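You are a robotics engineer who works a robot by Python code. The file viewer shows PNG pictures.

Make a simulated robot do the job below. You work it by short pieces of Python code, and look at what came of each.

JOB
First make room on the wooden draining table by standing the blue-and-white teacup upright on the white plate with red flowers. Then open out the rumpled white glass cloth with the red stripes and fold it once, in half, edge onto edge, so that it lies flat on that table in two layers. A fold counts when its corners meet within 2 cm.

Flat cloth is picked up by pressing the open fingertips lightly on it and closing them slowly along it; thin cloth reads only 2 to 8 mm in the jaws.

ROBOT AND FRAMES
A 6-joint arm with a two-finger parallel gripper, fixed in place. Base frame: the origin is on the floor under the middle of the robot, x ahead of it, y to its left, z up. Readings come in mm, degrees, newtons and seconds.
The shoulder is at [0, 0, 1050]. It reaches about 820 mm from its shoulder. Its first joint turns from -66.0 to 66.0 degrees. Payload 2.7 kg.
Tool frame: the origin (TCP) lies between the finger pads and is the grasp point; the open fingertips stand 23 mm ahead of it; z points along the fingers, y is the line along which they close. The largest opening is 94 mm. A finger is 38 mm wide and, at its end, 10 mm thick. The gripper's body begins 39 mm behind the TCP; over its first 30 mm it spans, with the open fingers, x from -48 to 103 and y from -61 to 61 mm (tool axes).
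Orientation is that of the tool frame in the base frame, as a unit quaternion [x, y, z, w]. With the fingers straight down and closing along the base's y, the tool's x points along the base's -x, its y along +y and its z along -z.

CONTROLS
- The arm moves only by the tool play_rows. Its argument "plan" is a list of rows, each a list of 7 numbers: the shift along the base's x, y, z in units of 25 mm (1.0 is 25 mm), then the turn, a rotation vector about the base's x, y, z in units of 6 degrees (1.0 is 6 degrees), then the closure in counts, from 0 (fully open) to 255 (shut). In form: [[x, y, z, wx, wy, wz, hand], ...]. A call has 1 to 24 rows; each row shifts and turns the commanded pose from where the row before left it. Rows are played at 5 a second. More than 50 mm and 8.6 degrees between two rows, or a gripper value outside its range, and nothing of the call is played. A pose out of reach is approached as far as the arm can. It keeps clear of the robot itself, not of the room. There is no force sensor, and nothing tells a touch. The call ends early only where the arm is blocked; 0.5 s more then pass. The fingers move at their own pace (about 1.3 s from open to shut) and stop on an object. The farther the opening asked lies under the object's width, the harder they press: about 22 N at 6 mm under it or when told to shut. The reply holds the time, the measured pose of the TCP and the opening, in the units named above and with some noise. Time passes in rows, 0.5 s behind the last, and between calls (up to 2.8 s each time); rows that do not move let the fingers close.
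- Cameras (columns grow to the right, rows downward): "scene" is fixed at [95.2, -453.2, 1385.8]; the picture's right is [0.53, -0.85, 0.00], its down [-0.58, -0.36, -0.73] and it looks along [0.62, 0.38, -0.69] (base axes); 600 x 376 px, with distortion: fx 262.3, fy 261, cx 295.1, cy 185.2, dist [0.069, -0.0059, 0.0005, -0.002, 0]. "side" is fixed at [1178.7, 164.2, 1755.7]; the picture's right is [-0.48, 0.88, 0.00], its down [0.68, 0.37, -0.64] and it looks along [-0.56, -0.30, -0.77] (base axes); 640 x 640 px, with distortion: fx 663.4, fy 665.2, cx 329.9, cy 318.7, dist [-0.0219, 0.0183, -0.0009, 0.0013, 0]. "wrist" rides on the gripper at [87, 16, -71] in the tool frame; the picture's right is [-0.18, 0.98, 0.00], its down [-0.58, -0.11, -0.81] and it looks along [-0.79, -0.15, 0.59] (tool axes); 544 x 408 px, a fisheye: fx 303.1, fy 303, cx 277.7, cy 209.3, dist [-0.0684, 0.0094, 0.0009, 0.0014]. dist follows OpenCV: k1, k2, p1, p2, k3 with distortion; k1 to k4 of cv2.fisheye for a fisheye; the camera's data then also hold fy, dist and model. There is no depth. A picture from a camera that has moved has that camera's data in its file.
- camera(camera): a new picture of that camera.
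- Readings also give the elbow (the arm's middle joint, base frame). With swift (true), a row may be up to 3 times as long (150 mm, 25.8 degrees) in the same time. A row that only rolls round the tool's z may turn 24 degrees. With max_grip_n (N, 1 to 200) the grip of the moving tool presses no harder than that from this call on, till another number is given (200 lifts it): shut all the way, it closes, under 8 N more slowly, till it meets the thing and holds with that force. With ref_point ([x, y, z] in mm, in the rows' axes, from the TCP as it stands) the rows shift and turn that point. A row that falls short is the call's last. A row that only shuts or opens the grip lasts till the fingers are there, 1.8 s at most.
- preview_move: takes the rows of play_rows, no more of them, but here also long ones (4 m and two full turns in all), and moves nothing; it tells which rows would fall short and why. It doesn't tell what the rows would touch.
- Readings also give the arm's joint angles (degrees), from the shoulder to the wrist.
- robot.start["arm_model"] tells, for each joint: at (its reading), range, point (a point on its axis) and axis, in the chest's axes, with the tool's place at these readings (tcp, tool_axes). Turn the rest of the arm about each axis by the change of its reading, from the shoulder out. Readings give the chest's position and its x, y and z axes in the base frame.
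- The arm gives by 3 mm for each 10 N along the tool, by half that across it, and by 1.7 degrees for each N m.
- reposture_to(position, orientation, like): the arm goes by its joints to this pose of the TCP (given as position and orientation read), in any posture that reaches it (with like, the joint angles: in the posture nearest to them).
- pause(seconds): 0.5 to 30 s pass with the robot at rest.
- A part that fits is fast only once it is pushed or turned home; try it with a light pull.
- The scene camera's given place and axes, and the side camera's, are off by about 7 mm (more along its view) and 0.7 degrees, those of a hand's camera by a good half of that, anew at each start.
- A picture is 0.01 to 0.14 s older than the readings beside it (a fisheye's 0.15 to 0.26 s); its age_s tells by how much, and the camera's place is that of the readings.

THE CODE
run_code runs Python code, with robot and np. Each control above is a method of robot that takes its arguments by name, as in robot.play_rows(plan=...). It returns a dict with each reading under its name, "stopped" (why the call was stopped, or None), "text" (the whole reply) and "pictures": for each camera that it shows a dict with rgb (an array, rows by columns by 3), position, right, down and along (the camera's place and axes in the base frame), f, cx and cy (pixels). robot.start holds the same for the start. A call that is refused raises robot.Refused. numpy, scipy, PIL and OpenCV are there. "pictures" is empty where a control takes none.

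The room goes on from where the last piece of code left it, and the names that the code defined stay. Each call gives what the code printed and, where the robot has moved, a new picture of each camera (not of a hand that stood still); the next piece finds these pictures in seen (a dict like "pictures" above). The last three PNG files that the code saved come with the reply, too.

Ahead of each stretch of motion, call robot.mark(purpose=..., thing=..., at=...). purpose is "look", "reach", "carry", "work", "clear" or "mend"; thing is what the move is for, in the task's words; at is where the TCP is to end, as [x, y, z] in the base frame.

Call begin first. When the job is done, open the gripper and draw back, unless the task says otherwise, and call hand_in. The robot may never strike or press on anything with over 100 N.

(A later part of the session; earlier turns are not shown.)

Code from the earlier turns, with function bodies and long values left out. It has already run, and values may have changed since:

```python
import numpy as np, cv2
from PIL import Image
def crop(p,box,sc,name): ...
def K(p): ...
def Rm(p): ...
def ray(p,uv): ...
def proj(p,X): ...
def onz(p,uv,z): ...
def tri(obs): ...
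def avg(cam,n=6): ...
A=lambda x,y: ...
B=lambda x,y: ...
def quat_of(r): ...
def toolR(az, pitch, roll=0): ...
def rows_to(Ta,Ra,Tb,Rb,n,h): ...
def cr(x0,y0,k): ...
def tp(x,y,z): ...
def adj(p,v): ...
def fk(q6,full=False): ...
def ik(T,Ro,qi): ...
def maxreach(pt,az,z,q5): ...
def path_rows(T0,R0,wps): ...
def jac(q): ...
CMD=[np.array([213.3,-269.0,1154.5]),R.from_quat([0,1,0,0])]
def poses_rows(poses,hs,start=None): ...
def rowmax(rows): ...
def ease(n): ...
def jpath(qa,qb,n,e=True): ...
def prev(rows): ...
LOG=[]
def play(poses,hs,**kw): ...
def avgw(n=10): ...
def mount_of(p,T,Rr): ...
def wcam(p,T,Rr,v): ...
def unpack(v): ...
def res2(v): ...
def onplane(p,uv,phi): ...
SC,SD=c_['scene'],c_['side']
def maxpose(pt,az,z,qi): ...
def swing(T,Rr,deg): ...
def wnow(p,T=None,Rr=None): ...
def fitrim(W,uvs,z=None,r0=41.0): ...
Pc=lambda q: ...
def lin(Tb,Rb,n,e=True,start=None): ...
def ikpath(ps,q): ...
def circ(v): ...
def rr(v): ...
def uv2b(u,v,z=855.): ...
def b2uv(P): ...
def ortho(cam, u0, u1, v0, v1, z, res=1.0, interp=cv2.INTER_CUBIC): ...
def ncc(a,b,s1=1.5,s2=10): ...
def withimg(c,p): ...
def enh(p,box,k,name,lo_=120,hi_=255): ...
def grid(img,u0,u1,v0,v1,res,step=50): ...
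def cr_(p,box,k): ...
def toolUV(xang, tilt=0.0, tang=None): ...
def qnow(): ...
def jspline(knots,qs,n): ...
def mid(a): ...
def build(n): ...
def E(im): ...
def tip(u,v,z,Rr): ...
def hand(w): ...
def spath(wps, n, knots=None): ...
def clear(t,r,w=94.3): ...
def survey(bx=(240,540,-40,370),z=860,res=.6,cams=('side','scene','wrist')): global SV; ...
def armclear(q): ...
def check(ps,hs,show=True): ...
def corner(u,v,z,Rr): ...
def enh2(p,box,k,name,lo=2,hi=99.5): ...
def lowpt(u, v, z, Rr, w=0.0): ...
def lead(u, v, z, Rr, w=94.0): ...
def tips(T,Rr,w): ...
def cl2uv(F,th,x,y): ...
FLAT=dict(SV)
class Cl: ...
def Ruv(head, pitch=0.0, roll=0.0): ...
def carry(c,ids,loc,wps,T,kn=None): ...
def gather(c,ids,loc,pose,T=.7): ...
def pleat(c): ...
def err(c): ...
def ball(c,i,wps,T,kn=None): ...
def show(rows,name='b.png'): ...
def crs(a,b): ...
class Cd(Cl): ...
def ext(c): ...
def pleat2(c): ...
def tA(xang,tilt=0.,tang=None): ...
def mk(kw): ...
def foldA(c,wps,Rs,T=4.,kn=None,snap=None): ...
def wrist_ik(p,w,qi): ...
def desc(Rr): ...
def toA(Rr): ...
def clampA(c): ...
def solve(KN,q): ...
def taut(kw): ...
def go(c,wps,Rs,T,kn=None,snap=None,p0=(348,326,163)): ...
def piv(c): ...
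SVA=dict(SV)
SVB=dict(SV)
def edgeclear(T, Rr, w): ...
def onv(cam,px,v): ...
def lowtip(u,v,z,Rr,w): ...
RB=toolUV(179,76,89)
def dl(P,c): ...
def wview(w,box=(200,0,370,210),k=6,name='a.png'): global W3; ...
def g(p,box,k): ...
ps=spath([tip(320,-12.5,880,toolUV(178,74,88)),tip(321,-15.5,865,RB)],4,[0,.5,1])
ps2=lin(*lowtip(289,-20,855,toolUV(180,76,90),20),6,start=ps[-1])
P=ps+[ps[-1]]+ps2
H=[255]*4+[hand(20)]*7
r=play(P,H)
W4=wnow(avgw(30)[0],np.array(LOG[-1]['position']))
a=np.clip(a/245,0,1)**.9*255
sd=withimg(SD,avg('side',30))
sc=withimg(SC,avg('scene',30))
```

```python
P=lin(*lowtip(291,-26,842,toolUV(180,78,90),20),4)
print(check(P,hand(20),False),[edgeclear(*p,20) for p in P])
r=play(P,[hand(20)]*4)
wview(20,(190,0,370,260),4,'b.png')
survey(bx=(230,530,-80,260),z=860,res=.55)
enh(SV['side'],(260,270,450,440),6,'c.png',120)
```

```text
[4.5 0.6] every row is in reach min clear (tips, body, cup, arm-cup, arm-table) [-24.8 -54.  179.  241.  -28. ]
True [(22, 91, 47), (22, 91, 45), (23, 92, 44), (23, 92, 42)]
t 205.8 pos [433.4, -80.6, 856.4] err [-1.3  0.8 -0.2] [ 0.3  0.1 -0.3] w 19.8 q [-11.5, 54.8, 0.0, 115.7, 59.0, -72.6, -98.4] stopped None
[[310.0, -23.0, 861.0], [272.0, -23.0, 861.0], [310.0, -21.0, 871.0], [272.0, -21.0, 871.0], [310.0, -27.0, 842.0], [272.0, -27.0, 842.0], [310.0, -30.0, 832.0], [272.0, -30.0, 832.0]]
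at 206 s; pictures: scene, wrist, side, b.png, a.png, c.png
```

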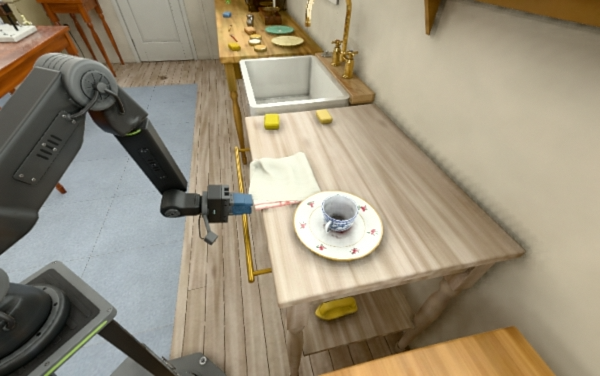

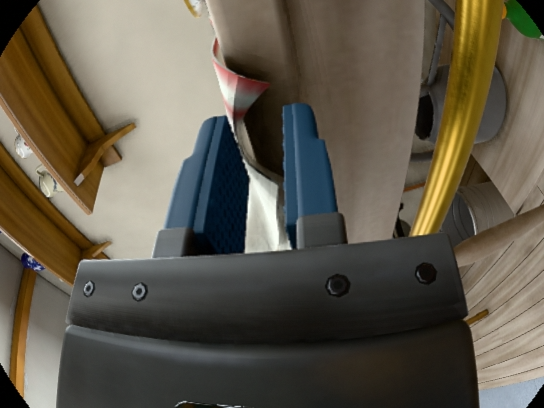

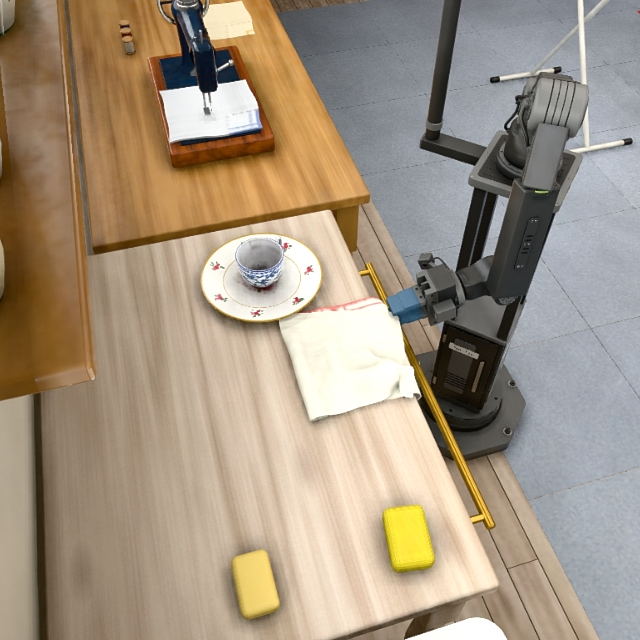

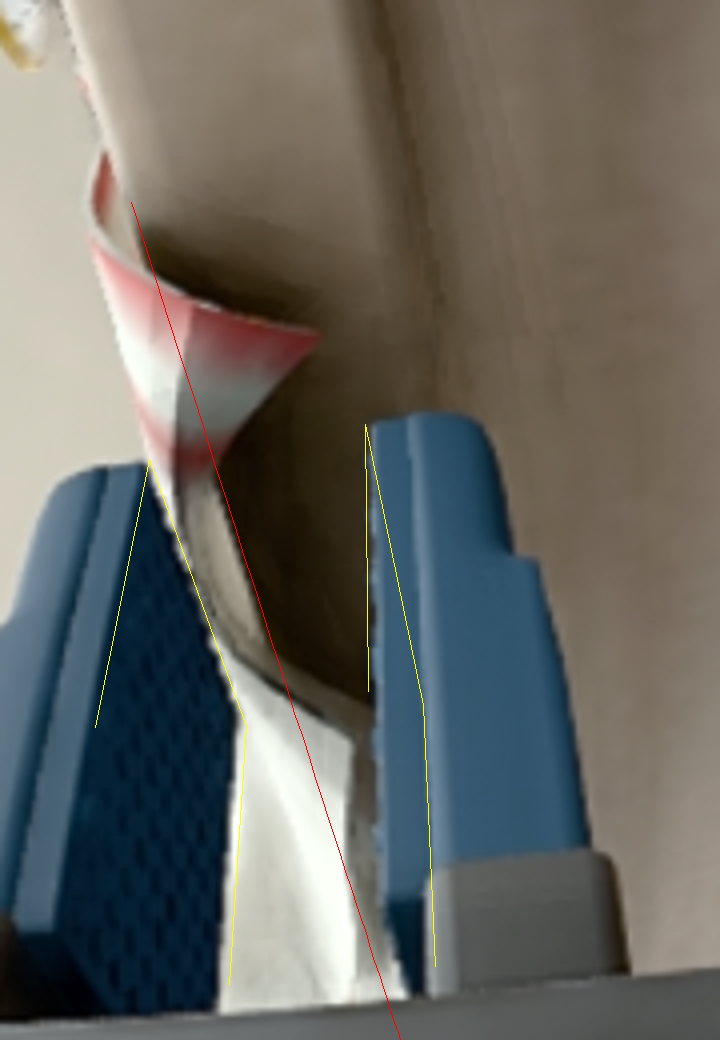

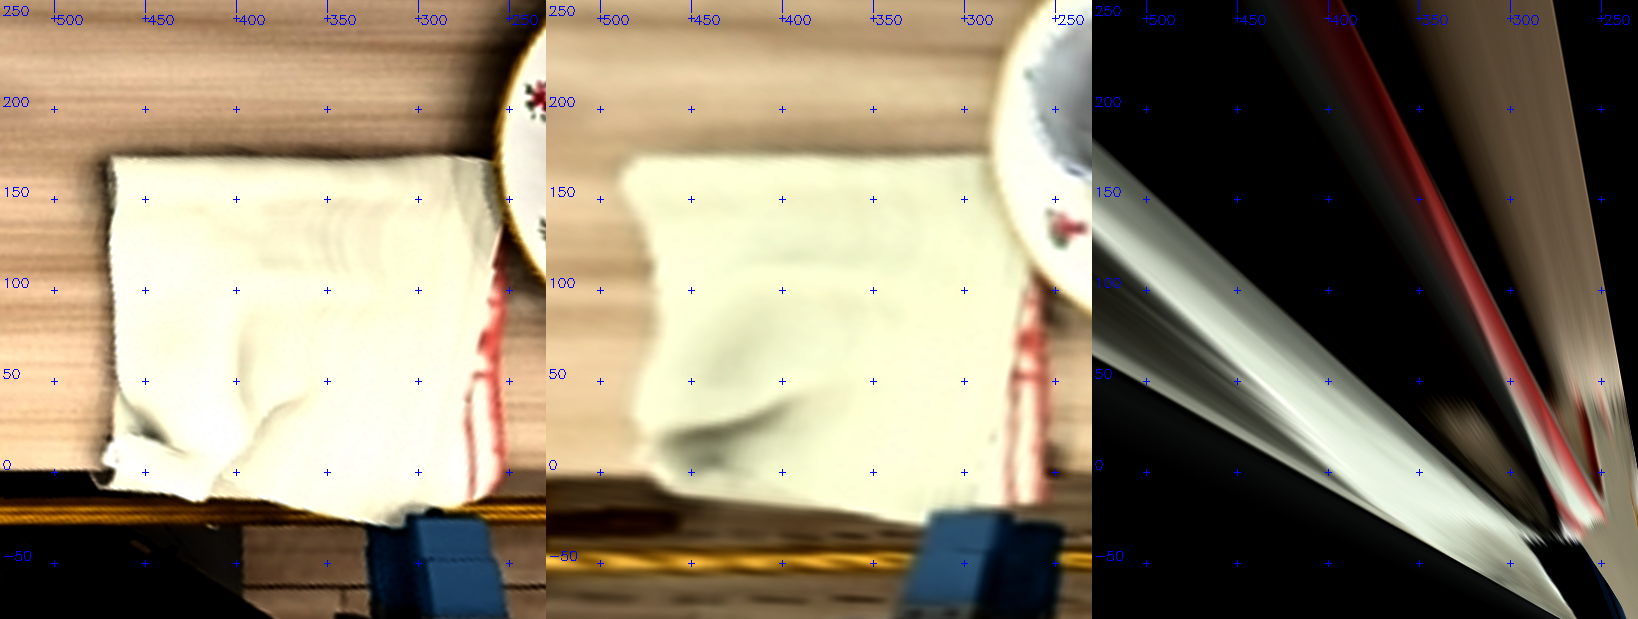

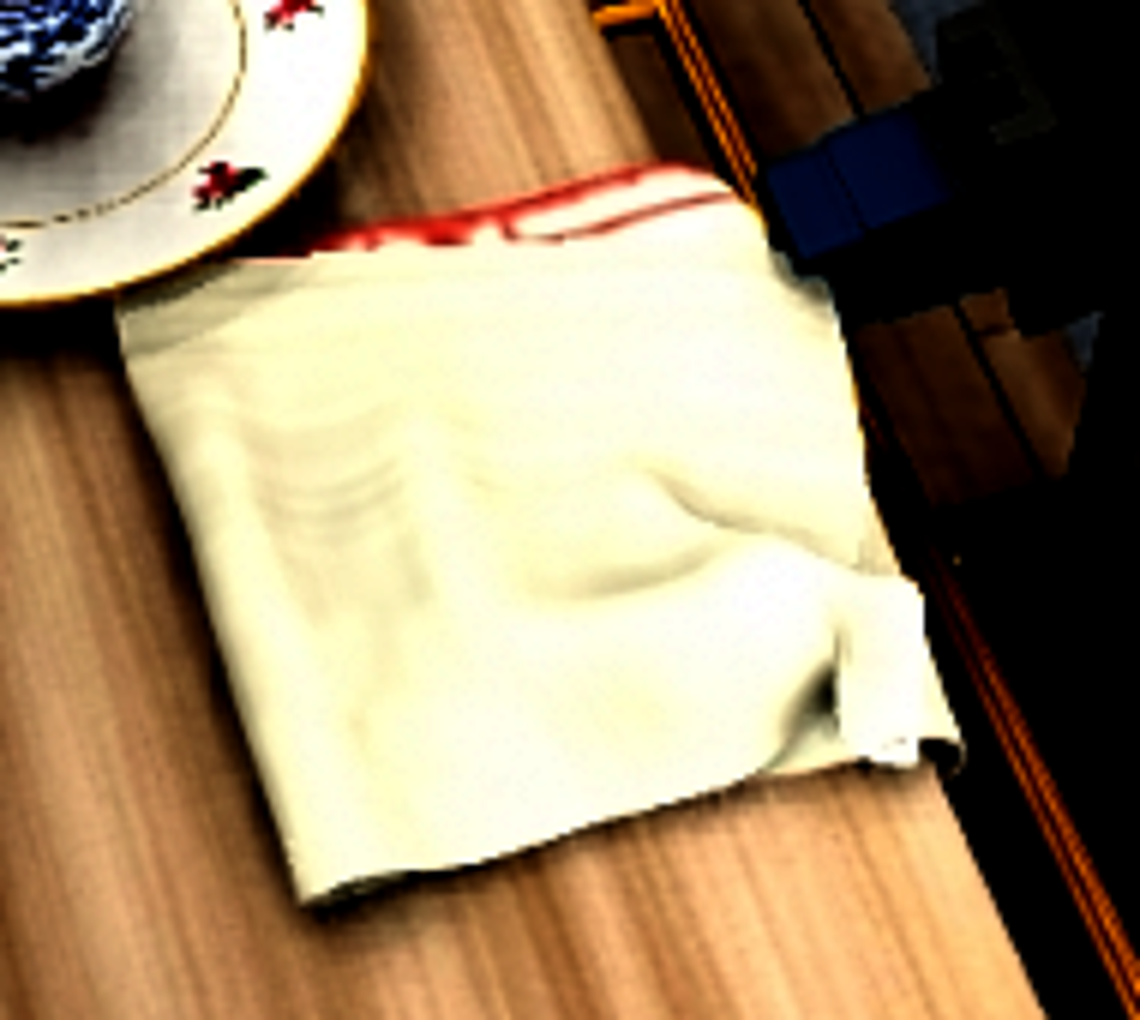

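```python
W5=wnow(avgw(30)[0],np.array(LOG[-1]['position']))
a=W5['rgb'].astype(float);a=np.clip(a/245,0,1)**.8*255
crop({'rgb':a.astype(np.uint8)},(215,100,315,255),7,'a.png')
sd=withimg(SD,avg('side',30));sc=withimg(SC,avg('scene',30))
enh(sd,(360,285,425,350),16,'b.png',100)
print(b2uv(W5['position']))
for px in [(277.5,185),(283,176),(257,163),(245,150),(236,120),(270,84),(277,240),(290,247)]:
    print(px,[onv(W5,np.array(px,float),v).tolist() for v in(-35,-28,-20,-12)])
```

```text
[ 211.6 -117.6  851.1]
(277.5, 185) [[303.9, -35.0, 850.5], [311.8, -28.0, 850.5], [320.7, -20.0, 850.4], [329.6, -12.0, 850.4]]
(283, 176) [[299.6, -35.0, 847.5], [307.1, -28.0, 847.2], [315.6, -20.0, 846.8], [324.1, -12.0, 846.5]]
(257, 163) [[288.9, -35.0, 855.7], [295.5, -28.0, 856.1], [303.0, -20.0, 856.6], [310.5, -12.0, 857.0]]
(245, 150) [[281.1, -35.0, 858.3], [287.0, -28.0, 859.0], [293.8, -20.0, 859.7], [300.5, -12.0, 860.4]]
(236, 120) [[267.5, -35.0, 857.9], [272.2, -28.0, 858.5], [277.6, -20.0, 859.1], [283.0, -12.0, 859.8]]
(270, 84) [[257.6, -35.0, 844.4], [261.5, -28.0, 843.9], [266.0, -20.0, 843.2], [270.4, -12.0, 842.6]]
(277, 240) [[344.7, -35.0, 858.3], [356.0, -28.0, 858.9], [368.9, -20.0, 859.6], [381.8, -12.0, 860.3]]
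(290, 247) [[355.4, -35.0, 852.9], [367.6, -28.0, 853.0], [381.5, -20.0, 853.2], [395.4, -12.0, 853.4]]
at 206 s; pictures: a.png, b.png
```

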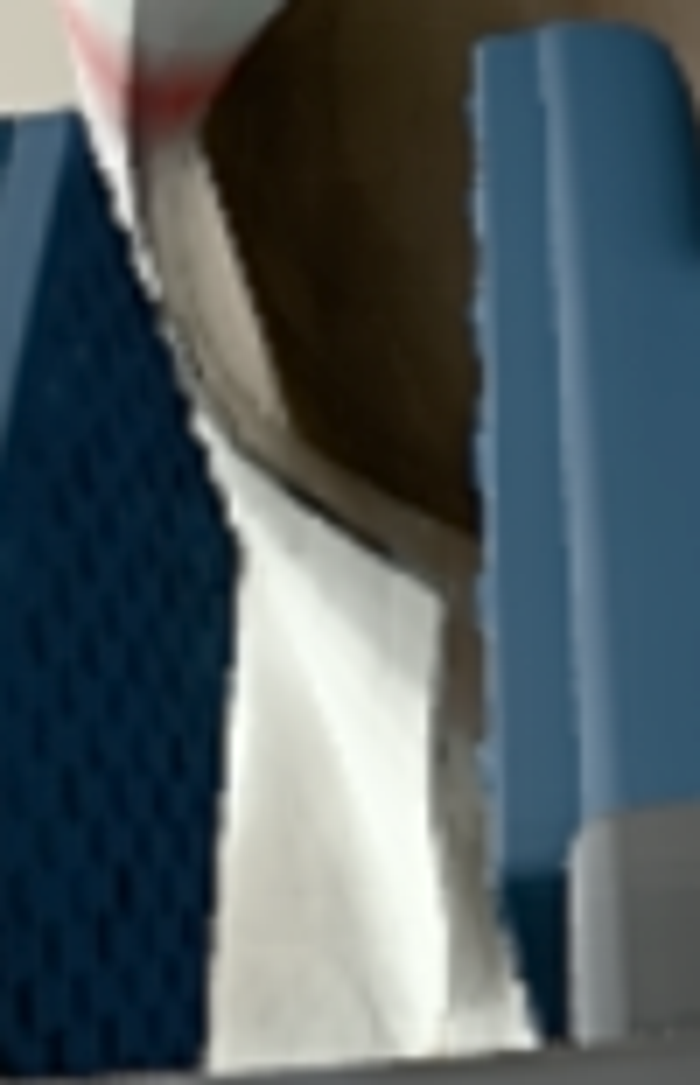

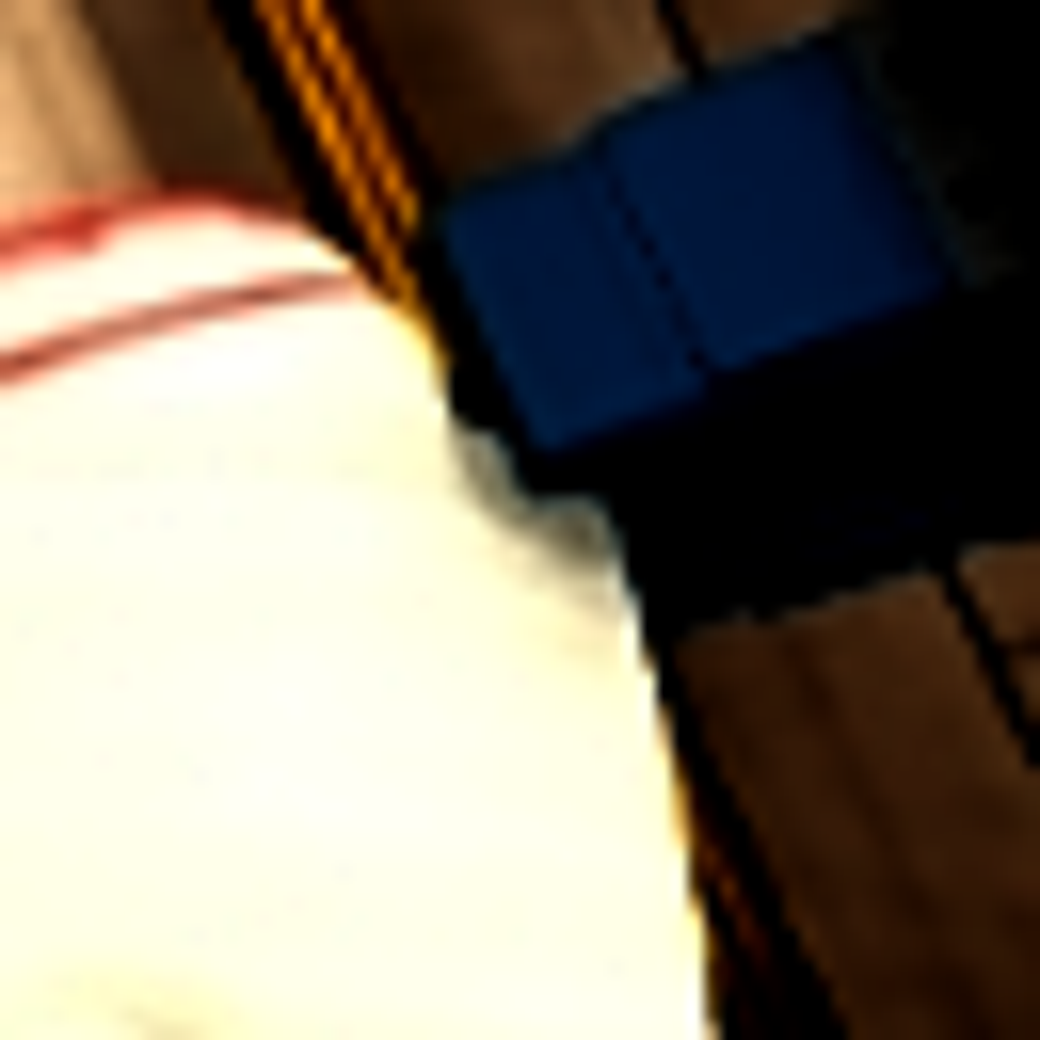

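```python
for px,z in [((388.1,310),859),((384.5,303.5),858),((397.5,316.2),852),((401,330),857),((404,345),859)]:
    print(px,b2uv(onz(sd,np.array(px)-.5,z)))
RC=toolUV(180,80,90)
P=spath([lowtip(306,-25.5,842,RC,28),lowtip(320,-24.7,845,RC,28),lowtip(321,-24.5,854,RC,26),lowtip(321,-24.5,864,RC,24)],8,[0,.25,.52,.76,1])
ws=[28,28,28,28,26,26,24,24];ws=[28]*8
P=spath([lowtip(306,-25.5,842,RC,28),lowtip(320,-24.7,845,RC,28),lowtip(321,-24.5,854,RC,28),lowtip(321,-24.5,864,RC,28)],8,[0,.25,.52,.76,1])
print(check(P,hand(28),False))
for p in P: print(edgeclear(*p,28),tips(*p,28)[[0,1,4,5]].tolist())
```

```text
(388.1, 310) [[289.9 -19.2 859. ]]
(384.5, 303.5) [[273.  -18.6 858. ]]
(397.5, 316.2) [[302.6 -32.9 852. ]]
(401, 330) [[337.4 -25.9 857. ]]
(404, 345) [[370.8 -18.6 859. ]]
[8.1 1.4] every row is in reach min clear (tips, body, cup, arm-cup, arm-table) [-26.6 -53.5 188.  250.  -28. ]
True
(24, 93, 40) [[318.0, -21.0, 868.0], [280.0, -21.0, 868.0], [318.0, -26.0, 840.0], [280.0, -26.0, 840.0]]
(25, 93, 42) [[325.0, -21.0, 870.0], [287.0, -21.0, 870.0], [325.0, -25.0, 842.0], [287.0, -26.0, 842.0]]
(25, 93, 42) [[333.0, -20.0, 871.0], [295.0, -20.0, 871.0], [333.0, -25.0, 843.0], [295.0, -25.0, 843.0]]
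(26, 93, 42) [[339.0, -20.0, 872.0], [301.0, -20.0, 872.0], [339.0, -25.0, 845.0], [301.0, -25.0, 845.0]]
(26, 94, 44) [[340.0, -20.0, 876.0], [302.0, -20.0, 876.0], [340.0, -25.0, 848.0], [302.0, -25.0, 848.0]]
(26, 94, 47) [[340.0, -20.0, 881.0], [302.0, -20.0, 881.0], [340.0, -25.0, 854.0], [302.0, -25.0, 854.0]]
(26, 94, 50) [[340.0, -20.0, 886.0], [302.0, -20.0, 886.0], [340.0, -24.0, 859.0], [302.0, -25.0, 859.0]]
(26, 95, 54) [[340.0, -20.0, 892.0], [302.0, -20.0, 892.0], [340.0, -24.0, 864.0], [302.0, -25.0, 864.0]]
at 206 s; pictures: scene, wrist, side
```

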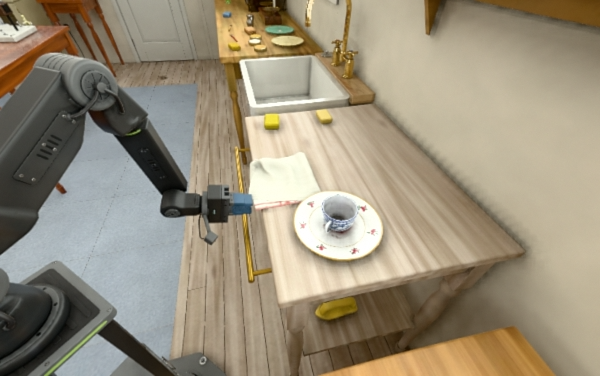

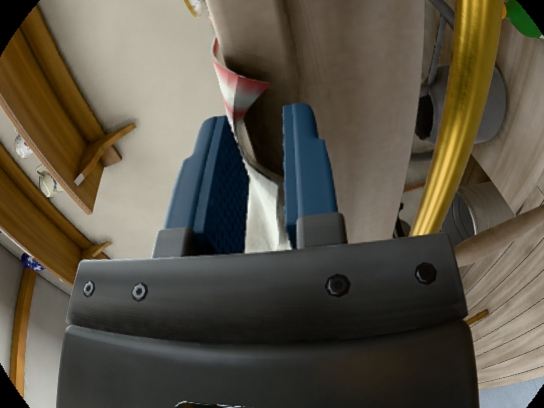

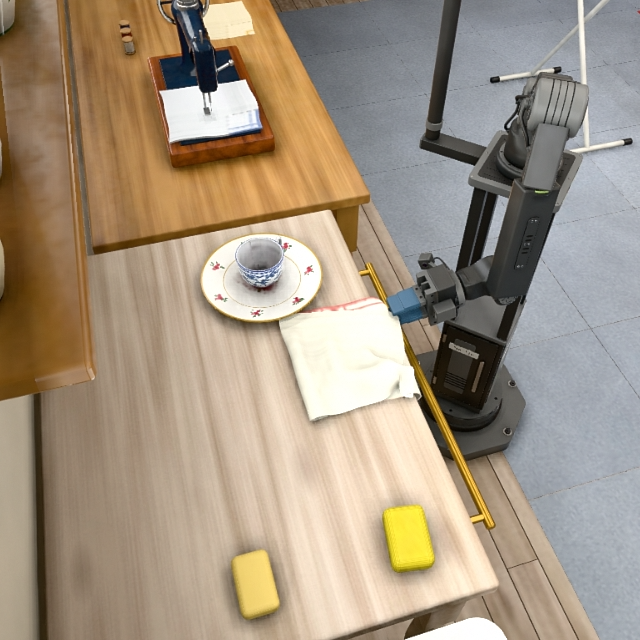

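```python
P=spath([lowtip(306,-25.5,842,RC,28),lowtip(320,-24.7,844,RC,28),lowtip(321,-24.3,851,RC,25),lowtip(321,-24.3,858,RC,22)],7,[0,.29,.57,.8,1])
H=[hand(w) for w in(28,28,28,28,22,22,22)]
print(check(P,H,False))
robot.mark(purpose='reach',thing="glass cloth: top layer's red-side corner",at=np.round(P[-1][0],0).tolist())
r=play(P,H)
wview(22,(190,0,370,260),4,'b.png')
enh(withimg(SD,avg('side',12)),(360,285,425,350),16,'c.png',100)
```

```text
[8.7 1.4] every row is in reach min clear (tips, body, cup, arm-cup, arm-table) [-26.5 -53.4 188.  250.  -28. ]
True
t 207.6 pos [455.0, -61.5, 872.1] err [-1.9 -0.3 -0.7] [-0.2  0.2 -0.2] w 21.9 q [-13.8, 53.9, 0.0, 111.6, 62.1, -72.9, -103.0] stopped None
[[338.0, -22.0, 879.0], [300.0, -22.0, 879.0], [338.0, -20.0, 889.0], [300.0, -20.0, 889.0], [338.0, -25.0, 857.0], [300.0, -25.0, 857.0], [338.0, -27.0, 847.0], [300.0, -27.0, 847.0]]
at 208 s; pictures: scene, wrist, side, b.png, c.png
```

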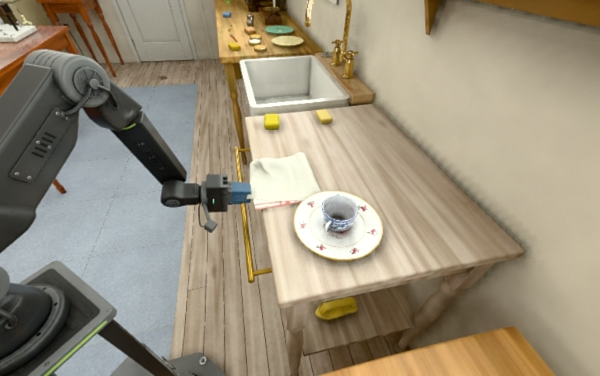

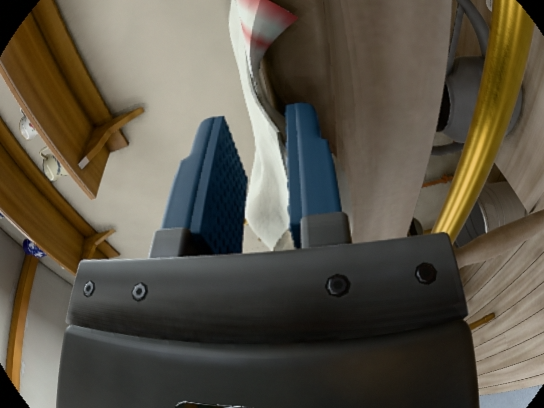

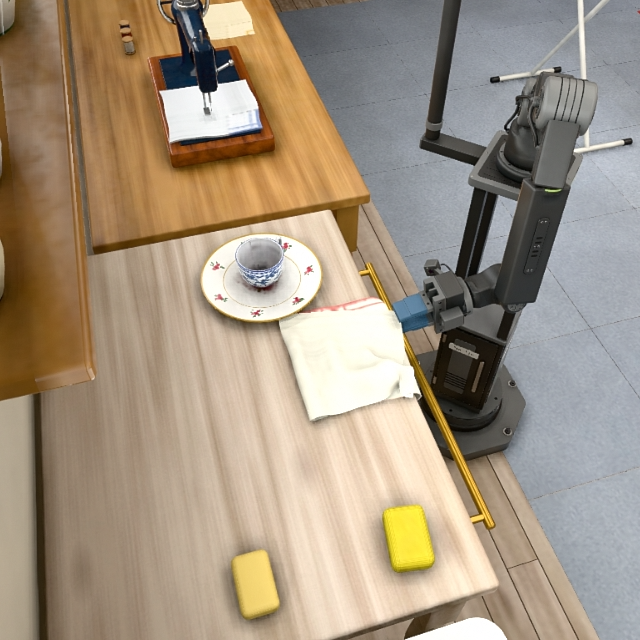

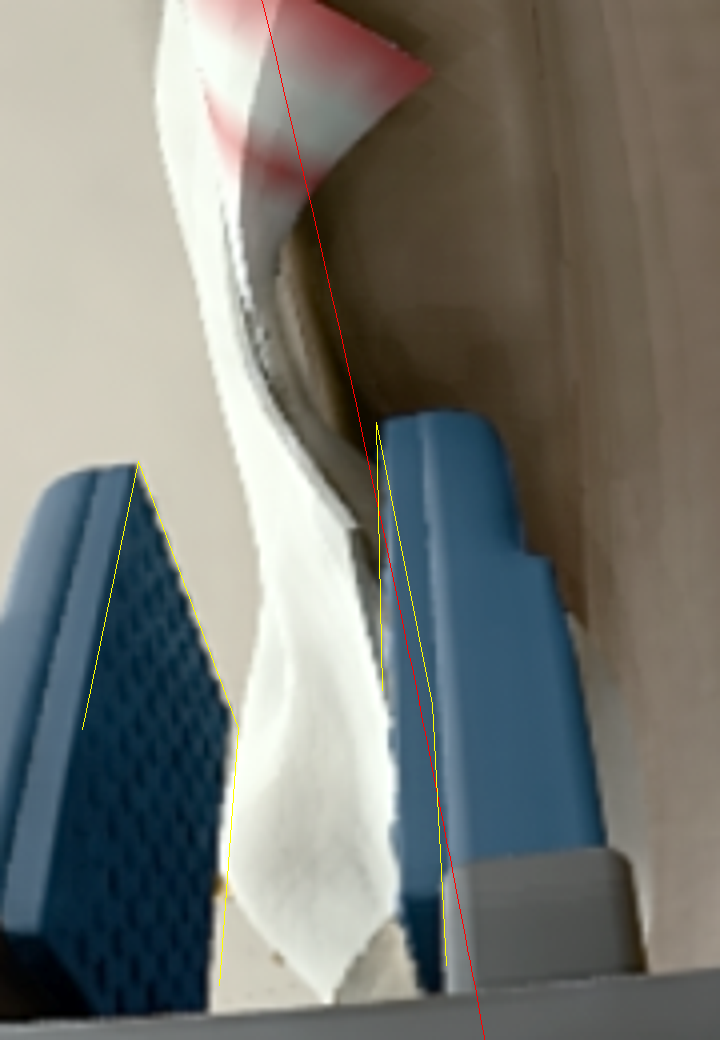

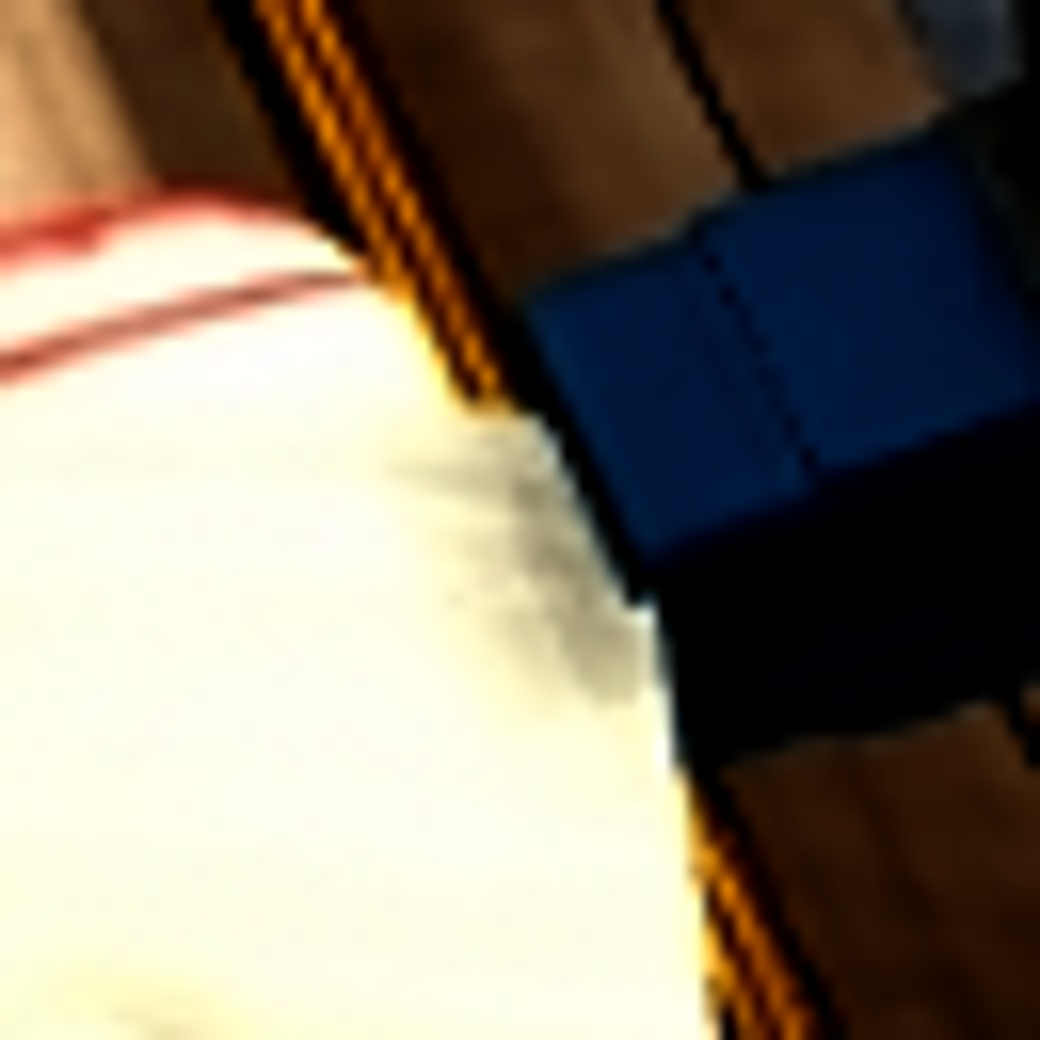

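```python
W6=wnow(avgw(30)[0],np.array(LOG[-1]['position']))
a=W6['rgb'].astype(float);a=np.clip(a/245,0,1)**.8*255
crop({'rgb':a.astype(np.uint8)},(235,40,360,200),7,'a.png')
print(b2uv(W6['position']))
for px in [(279.3,131.8),(284,116),(275,107),(263,92),(260,65),(298,17),(332,153),(350,185)]:
    print(px,[onv(W6,np.array(px,float),v).tolist() for v in(-35,-28,-20,-12)])
X,res=tri([(W5,np.array([270.,84])),(W6,np.array([297.6,17.3]))]);print('red corner',b2uv(X),res)
```

```text
[ 240.4 -115.6  864.4]
(279.3, 131.8) [[304.4, -35.0, 861.3], [310.0, -28.0, 861.0], [316.4, -20.0, 860.7], [322.7, -12.0, 860.4]]
(284, 116) [[298.4, -35.0, 858.6], [303.4, -28.0, 858.1], [309.2, -20.0, 857.5], [314.9, -12.0, 857.0]]
(275, 107) [[294.0, -35.0, 860.8], [298.7, -28.0, 860.5], [304.0, -20.0, 860.1], [309.3, -12.0, 859.8]]
(263, 92) [[287.4, -35.0, 863.3], [291.5, -28.0, 863.2], [296.2, -20.0, 863.1], [300.8, -12.0, 863.0]]
(260, 65) [[277.9, -35.0, 862.2], [281.2, -28.0, 862.0], [284.9, -20.0, 861.8], [288.6, -12.0, 861.6]]
(298, 17) [[265.1, -35.0, 849.0], [267.3, -28.0, 847.7], [269.7, -20.0, 846.1], [272.2, -12.0, 844.6]]
(332, 153) [[320.2, -35.0, 843.5], [327.2, -28.0, 841.7], [335.1, -20.0, 839.6], [343.0, -12.0, 837.6]]
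(350, 185) [[341.8, -35.0, 836.2], [350.6, -28.0, 833.7], [360.6, -20.0, 831.0], [370.7, -12.0, 828.2]]
red corner [275.6  -2.1 842.3] [array([-1.4, -0.3]), array([1.6, 0.4])]
at 208 s; pictures: a.png
```

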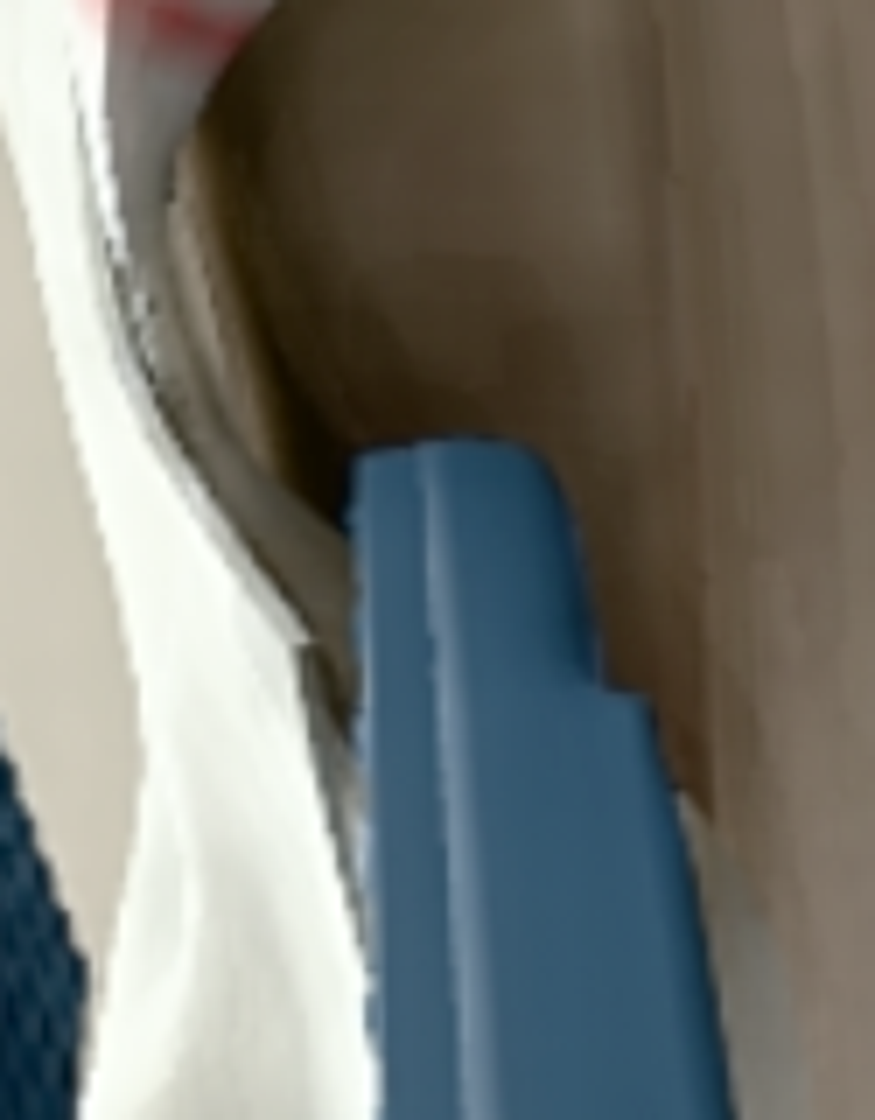

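```python
Tm=np.array(LOG[-1]['position'])
print((proj(SD,Tm+CMD[1].apply([[19,-21,23],[-19,-21,23],[-19,-11,23]]))+.5-[360,285])*16)
print(b2uv(CMD[0]+CMD[1].apply([0,0,23])))
p1=tip(321,-23.6,867,RC)
r=play([p1,p1],[hand(22),255])
ps=lin(*tip(316,-17,897,toolUV(177,75,87)),5)
print(check(ps,255,False))
robot.mark(purpose='work',thing="glass cloth: lay the top layer's red-side corner on the lower one",at=np.round(tip(275,-24,865,toolUV(166,75,76))[0],0).tolist())
if r['width']>1: r=play(ps,[255]*len(ps))
wview(2,(170,0,400,230),4,'b.png')
enh(withimg(SD,avg('side',8)),(260,270,450,440),6,'c.png',120)
```

```text
[[510.7 290. ]
 [634.4 550.9]
 [641.3 606.7]]
[321.  -22.4 868.8]
t 208.5 pos [456.1, -60.1, 869.8] err [ 0.1  0.3 -1.2] [-0.2  0.2 -0.2] w 1.9 q [-14.0, 54.3, 0.0, 111.5, 62.2, -73.1, -102.8] stopped None
[8.1 1.4] every row is in reach min clear (tips, body, cup, arm-cup, arm-table) [  4.9 -35.5 193.  247.  -10. ]
True
t 210.0 pos [455.2, -69.6, 903.6] err [-1.5  0.1  0.6] [ 0.2  0.1 -0. ] w 1.9 q [-11.5, 45.1, 0.0, 116.6, 59.3, -64.8, -106.1] stopped None
[[334.0, -19.0, 899.0], [296.0, -17.0, 899.0], [334.0, -16.0, 908.0], [296.0, -14.0, 908.0], [334.0, -19.0, 897.0], [296.0, -17.0, 897.0], [334.0, -22.0, 887.0], [296.0, -20.0, 887.0]]
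at 210 s; pictures: scene, wrist, side, b.png, c.png
```

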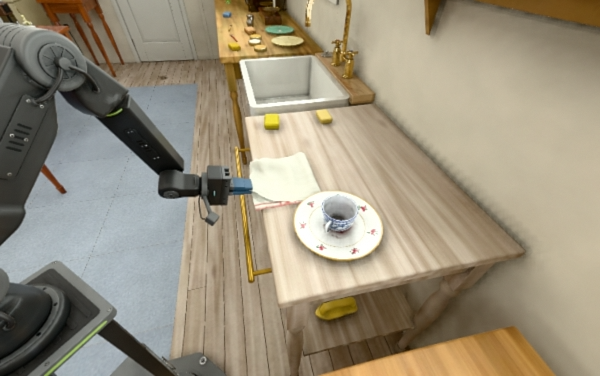

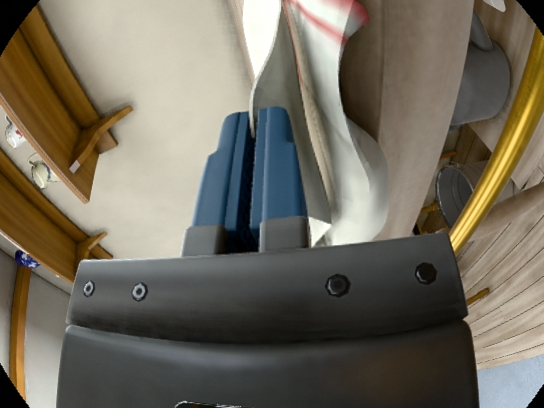

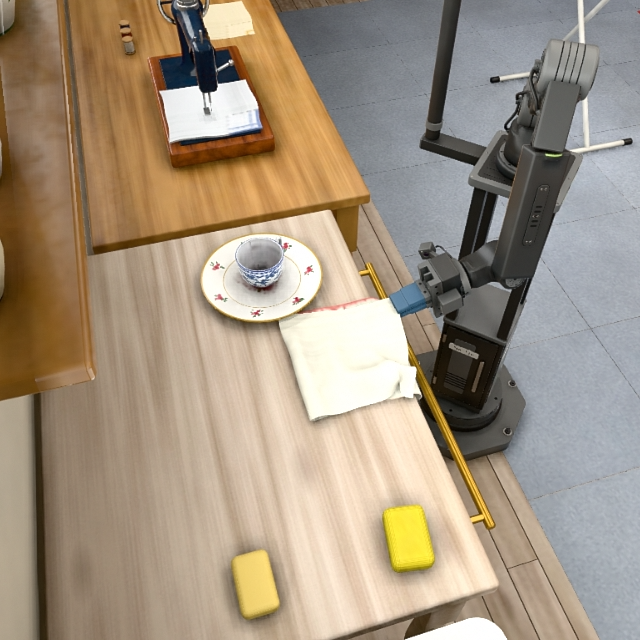

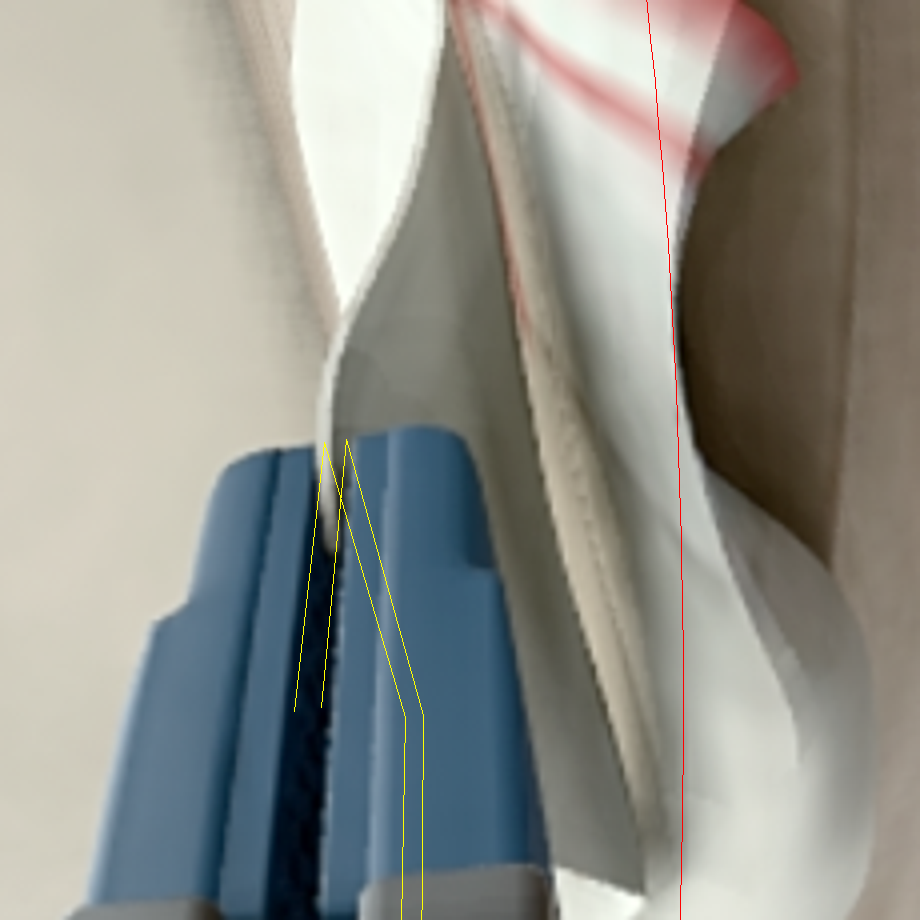

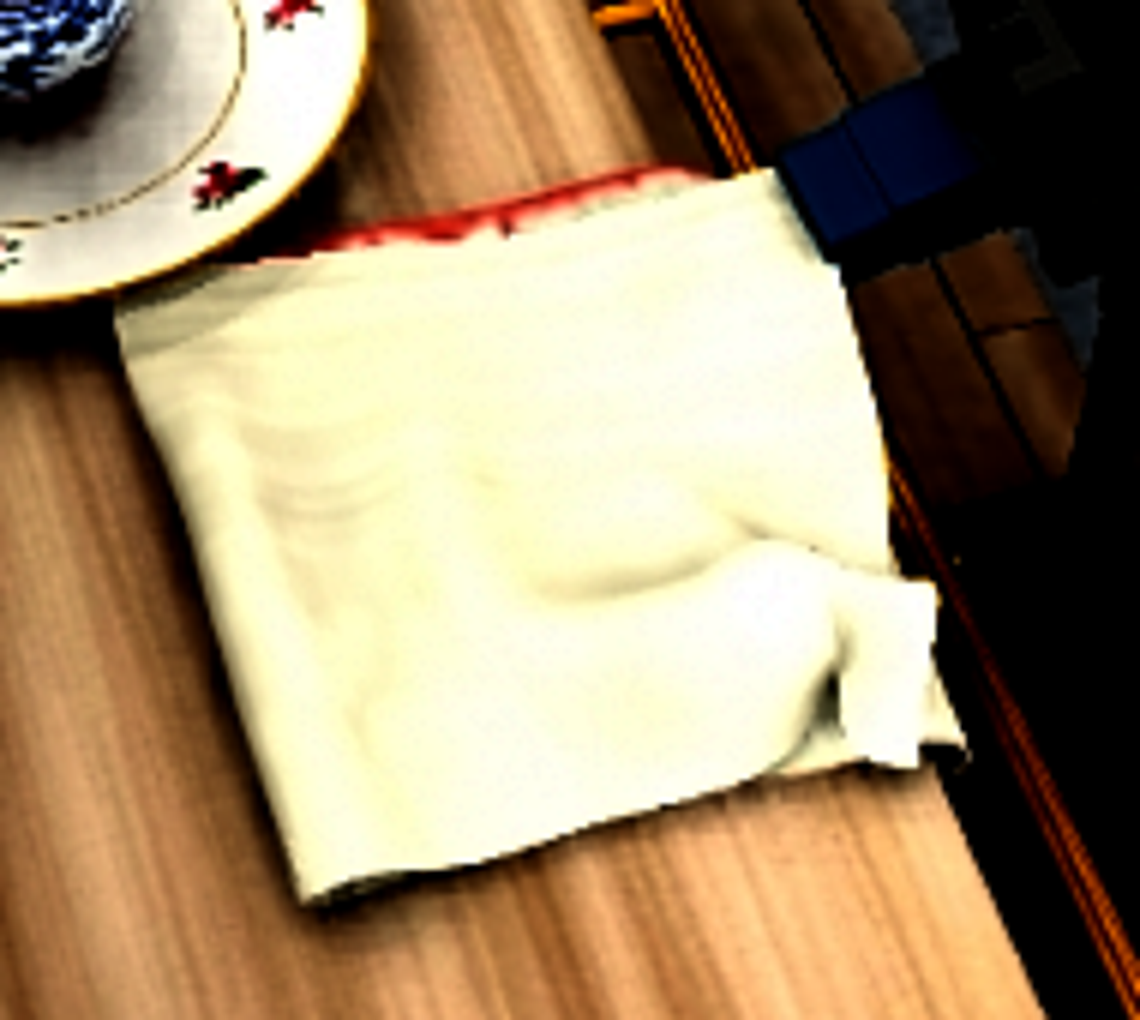

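```python
W7=wnow(avgw(30)[0],np.array(LOG[-1]['position']))
a=W7['rgb'].astype(float);a=np.clip(a/255,0,1)**1.1*255
crop({'rgb':a.astype(np.uint8)},(230,0,410,255),4,'b.png')
SV={'side':withimg(SD,avg('side',20)),'scene':withimg(SC,avg('scene',20)),'wrist':W7}
bx=(230,400,-60,200)
Image.fromarray(np.hstack([grid(E(ortho(SV[c],*bx,860,.3)),*bx,.3) for c in SV])).save('a.png')
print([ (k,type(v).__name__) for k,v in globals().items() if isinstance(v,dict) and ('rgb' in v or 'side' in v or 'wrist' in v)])
```

```text
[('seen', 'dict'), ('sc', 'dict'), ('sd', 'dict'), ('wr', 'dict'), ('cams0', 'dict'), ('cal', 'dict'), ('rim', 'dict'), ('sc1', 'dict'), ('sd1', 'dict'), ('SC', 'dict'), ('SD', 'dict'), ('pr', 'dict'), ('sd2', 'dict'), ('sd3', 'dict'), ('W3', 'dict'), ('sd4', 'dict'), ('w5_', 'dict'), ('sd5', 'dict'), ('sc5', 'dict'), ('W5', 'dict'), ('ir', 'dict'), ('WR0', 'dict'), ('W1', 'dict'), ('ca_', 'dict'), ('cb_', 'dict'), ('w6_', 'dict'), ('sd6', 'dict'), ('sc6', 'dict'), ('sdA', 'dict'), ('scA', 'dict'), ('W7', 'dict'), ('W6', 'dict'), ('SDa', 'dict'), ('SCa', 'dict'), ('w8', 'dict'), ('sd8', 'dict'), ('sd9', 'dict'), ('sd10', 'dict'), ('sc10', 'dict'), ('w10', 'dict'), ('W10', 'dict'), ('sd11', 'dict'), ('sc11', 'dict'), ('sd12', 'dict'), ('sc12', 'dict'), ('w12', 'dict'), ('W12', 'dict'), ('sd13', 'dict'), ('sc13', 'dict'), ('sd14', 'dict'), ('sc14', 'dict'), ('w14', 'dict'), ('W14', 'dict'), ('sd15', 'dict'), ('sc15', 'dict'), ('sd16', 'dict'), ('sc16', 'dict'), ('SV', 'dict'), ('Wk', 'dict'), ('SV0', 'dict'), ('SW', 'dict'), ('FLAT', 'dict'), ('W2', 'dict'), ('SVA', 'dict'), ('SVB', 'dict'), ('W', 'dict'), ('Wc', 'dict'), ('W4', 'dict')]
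at 210 s; pictures: b.png, a.png
```

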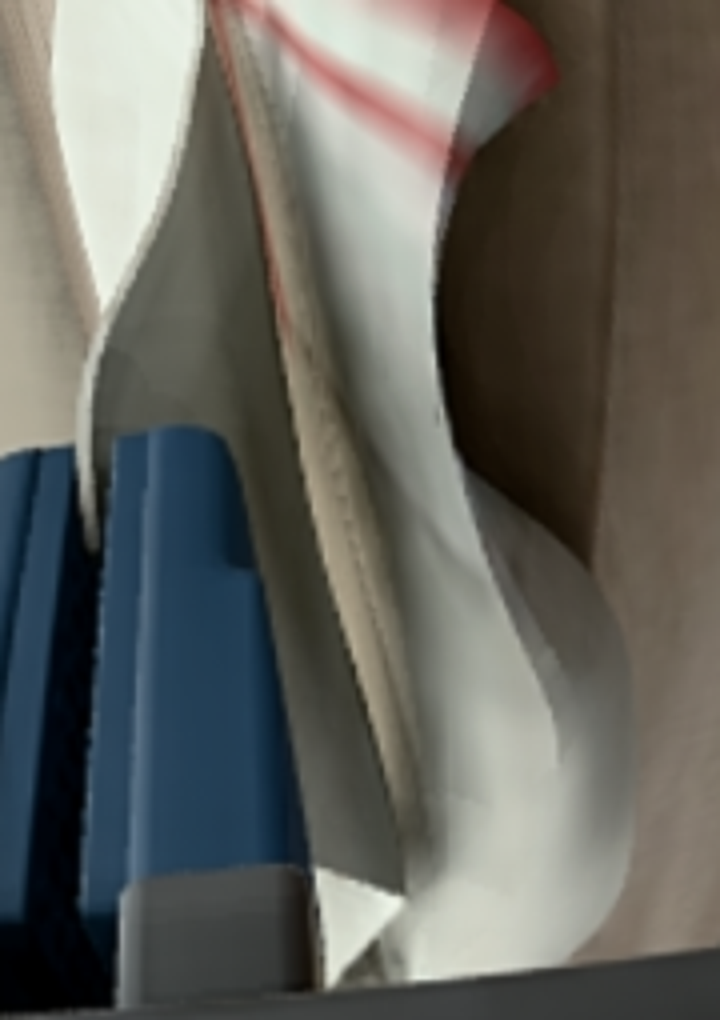

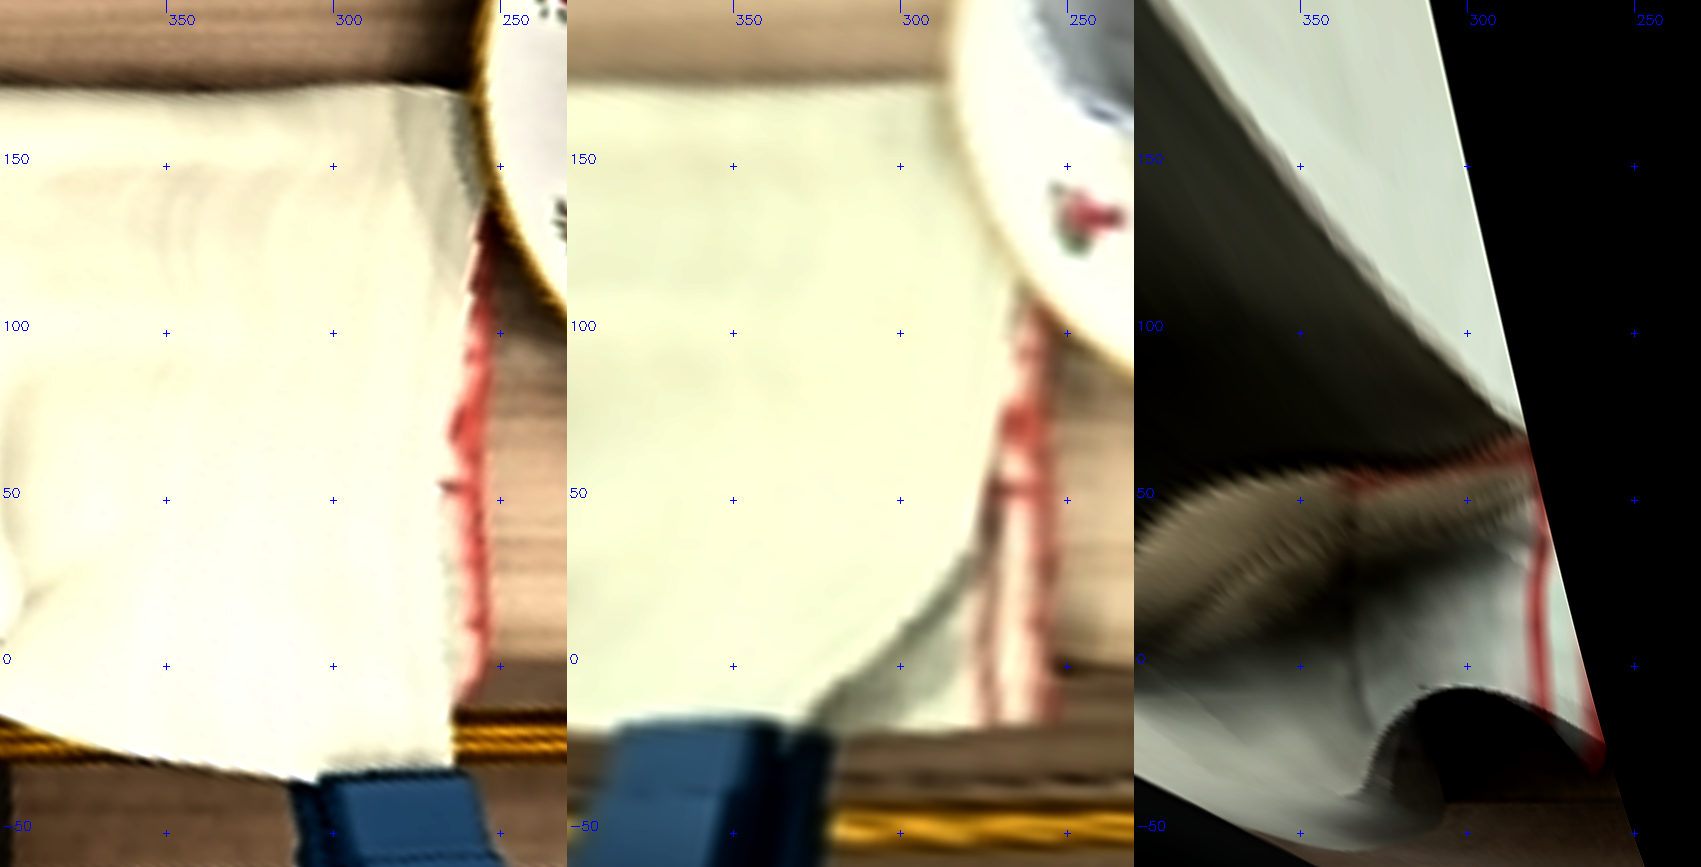

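```python
print(FLAT.keys(),SVA.keys(),SVB.keys())
bx=(230,540,-60,450)
Image.fromarray(np.hstack([grid(E(ortho(F_['side'],*bx,860,.55)),*bx,.55) for F_ in(FLAT,SVA,SVB)])).save('a.png')
```

```text
dict_keys(['side', 'scene', 'wrist']) dict_keys(['side', 'scene', 'wrist']) dict_keys(['side', 'scene', 'wrist'])
at 210 s; pictures: a.png
```

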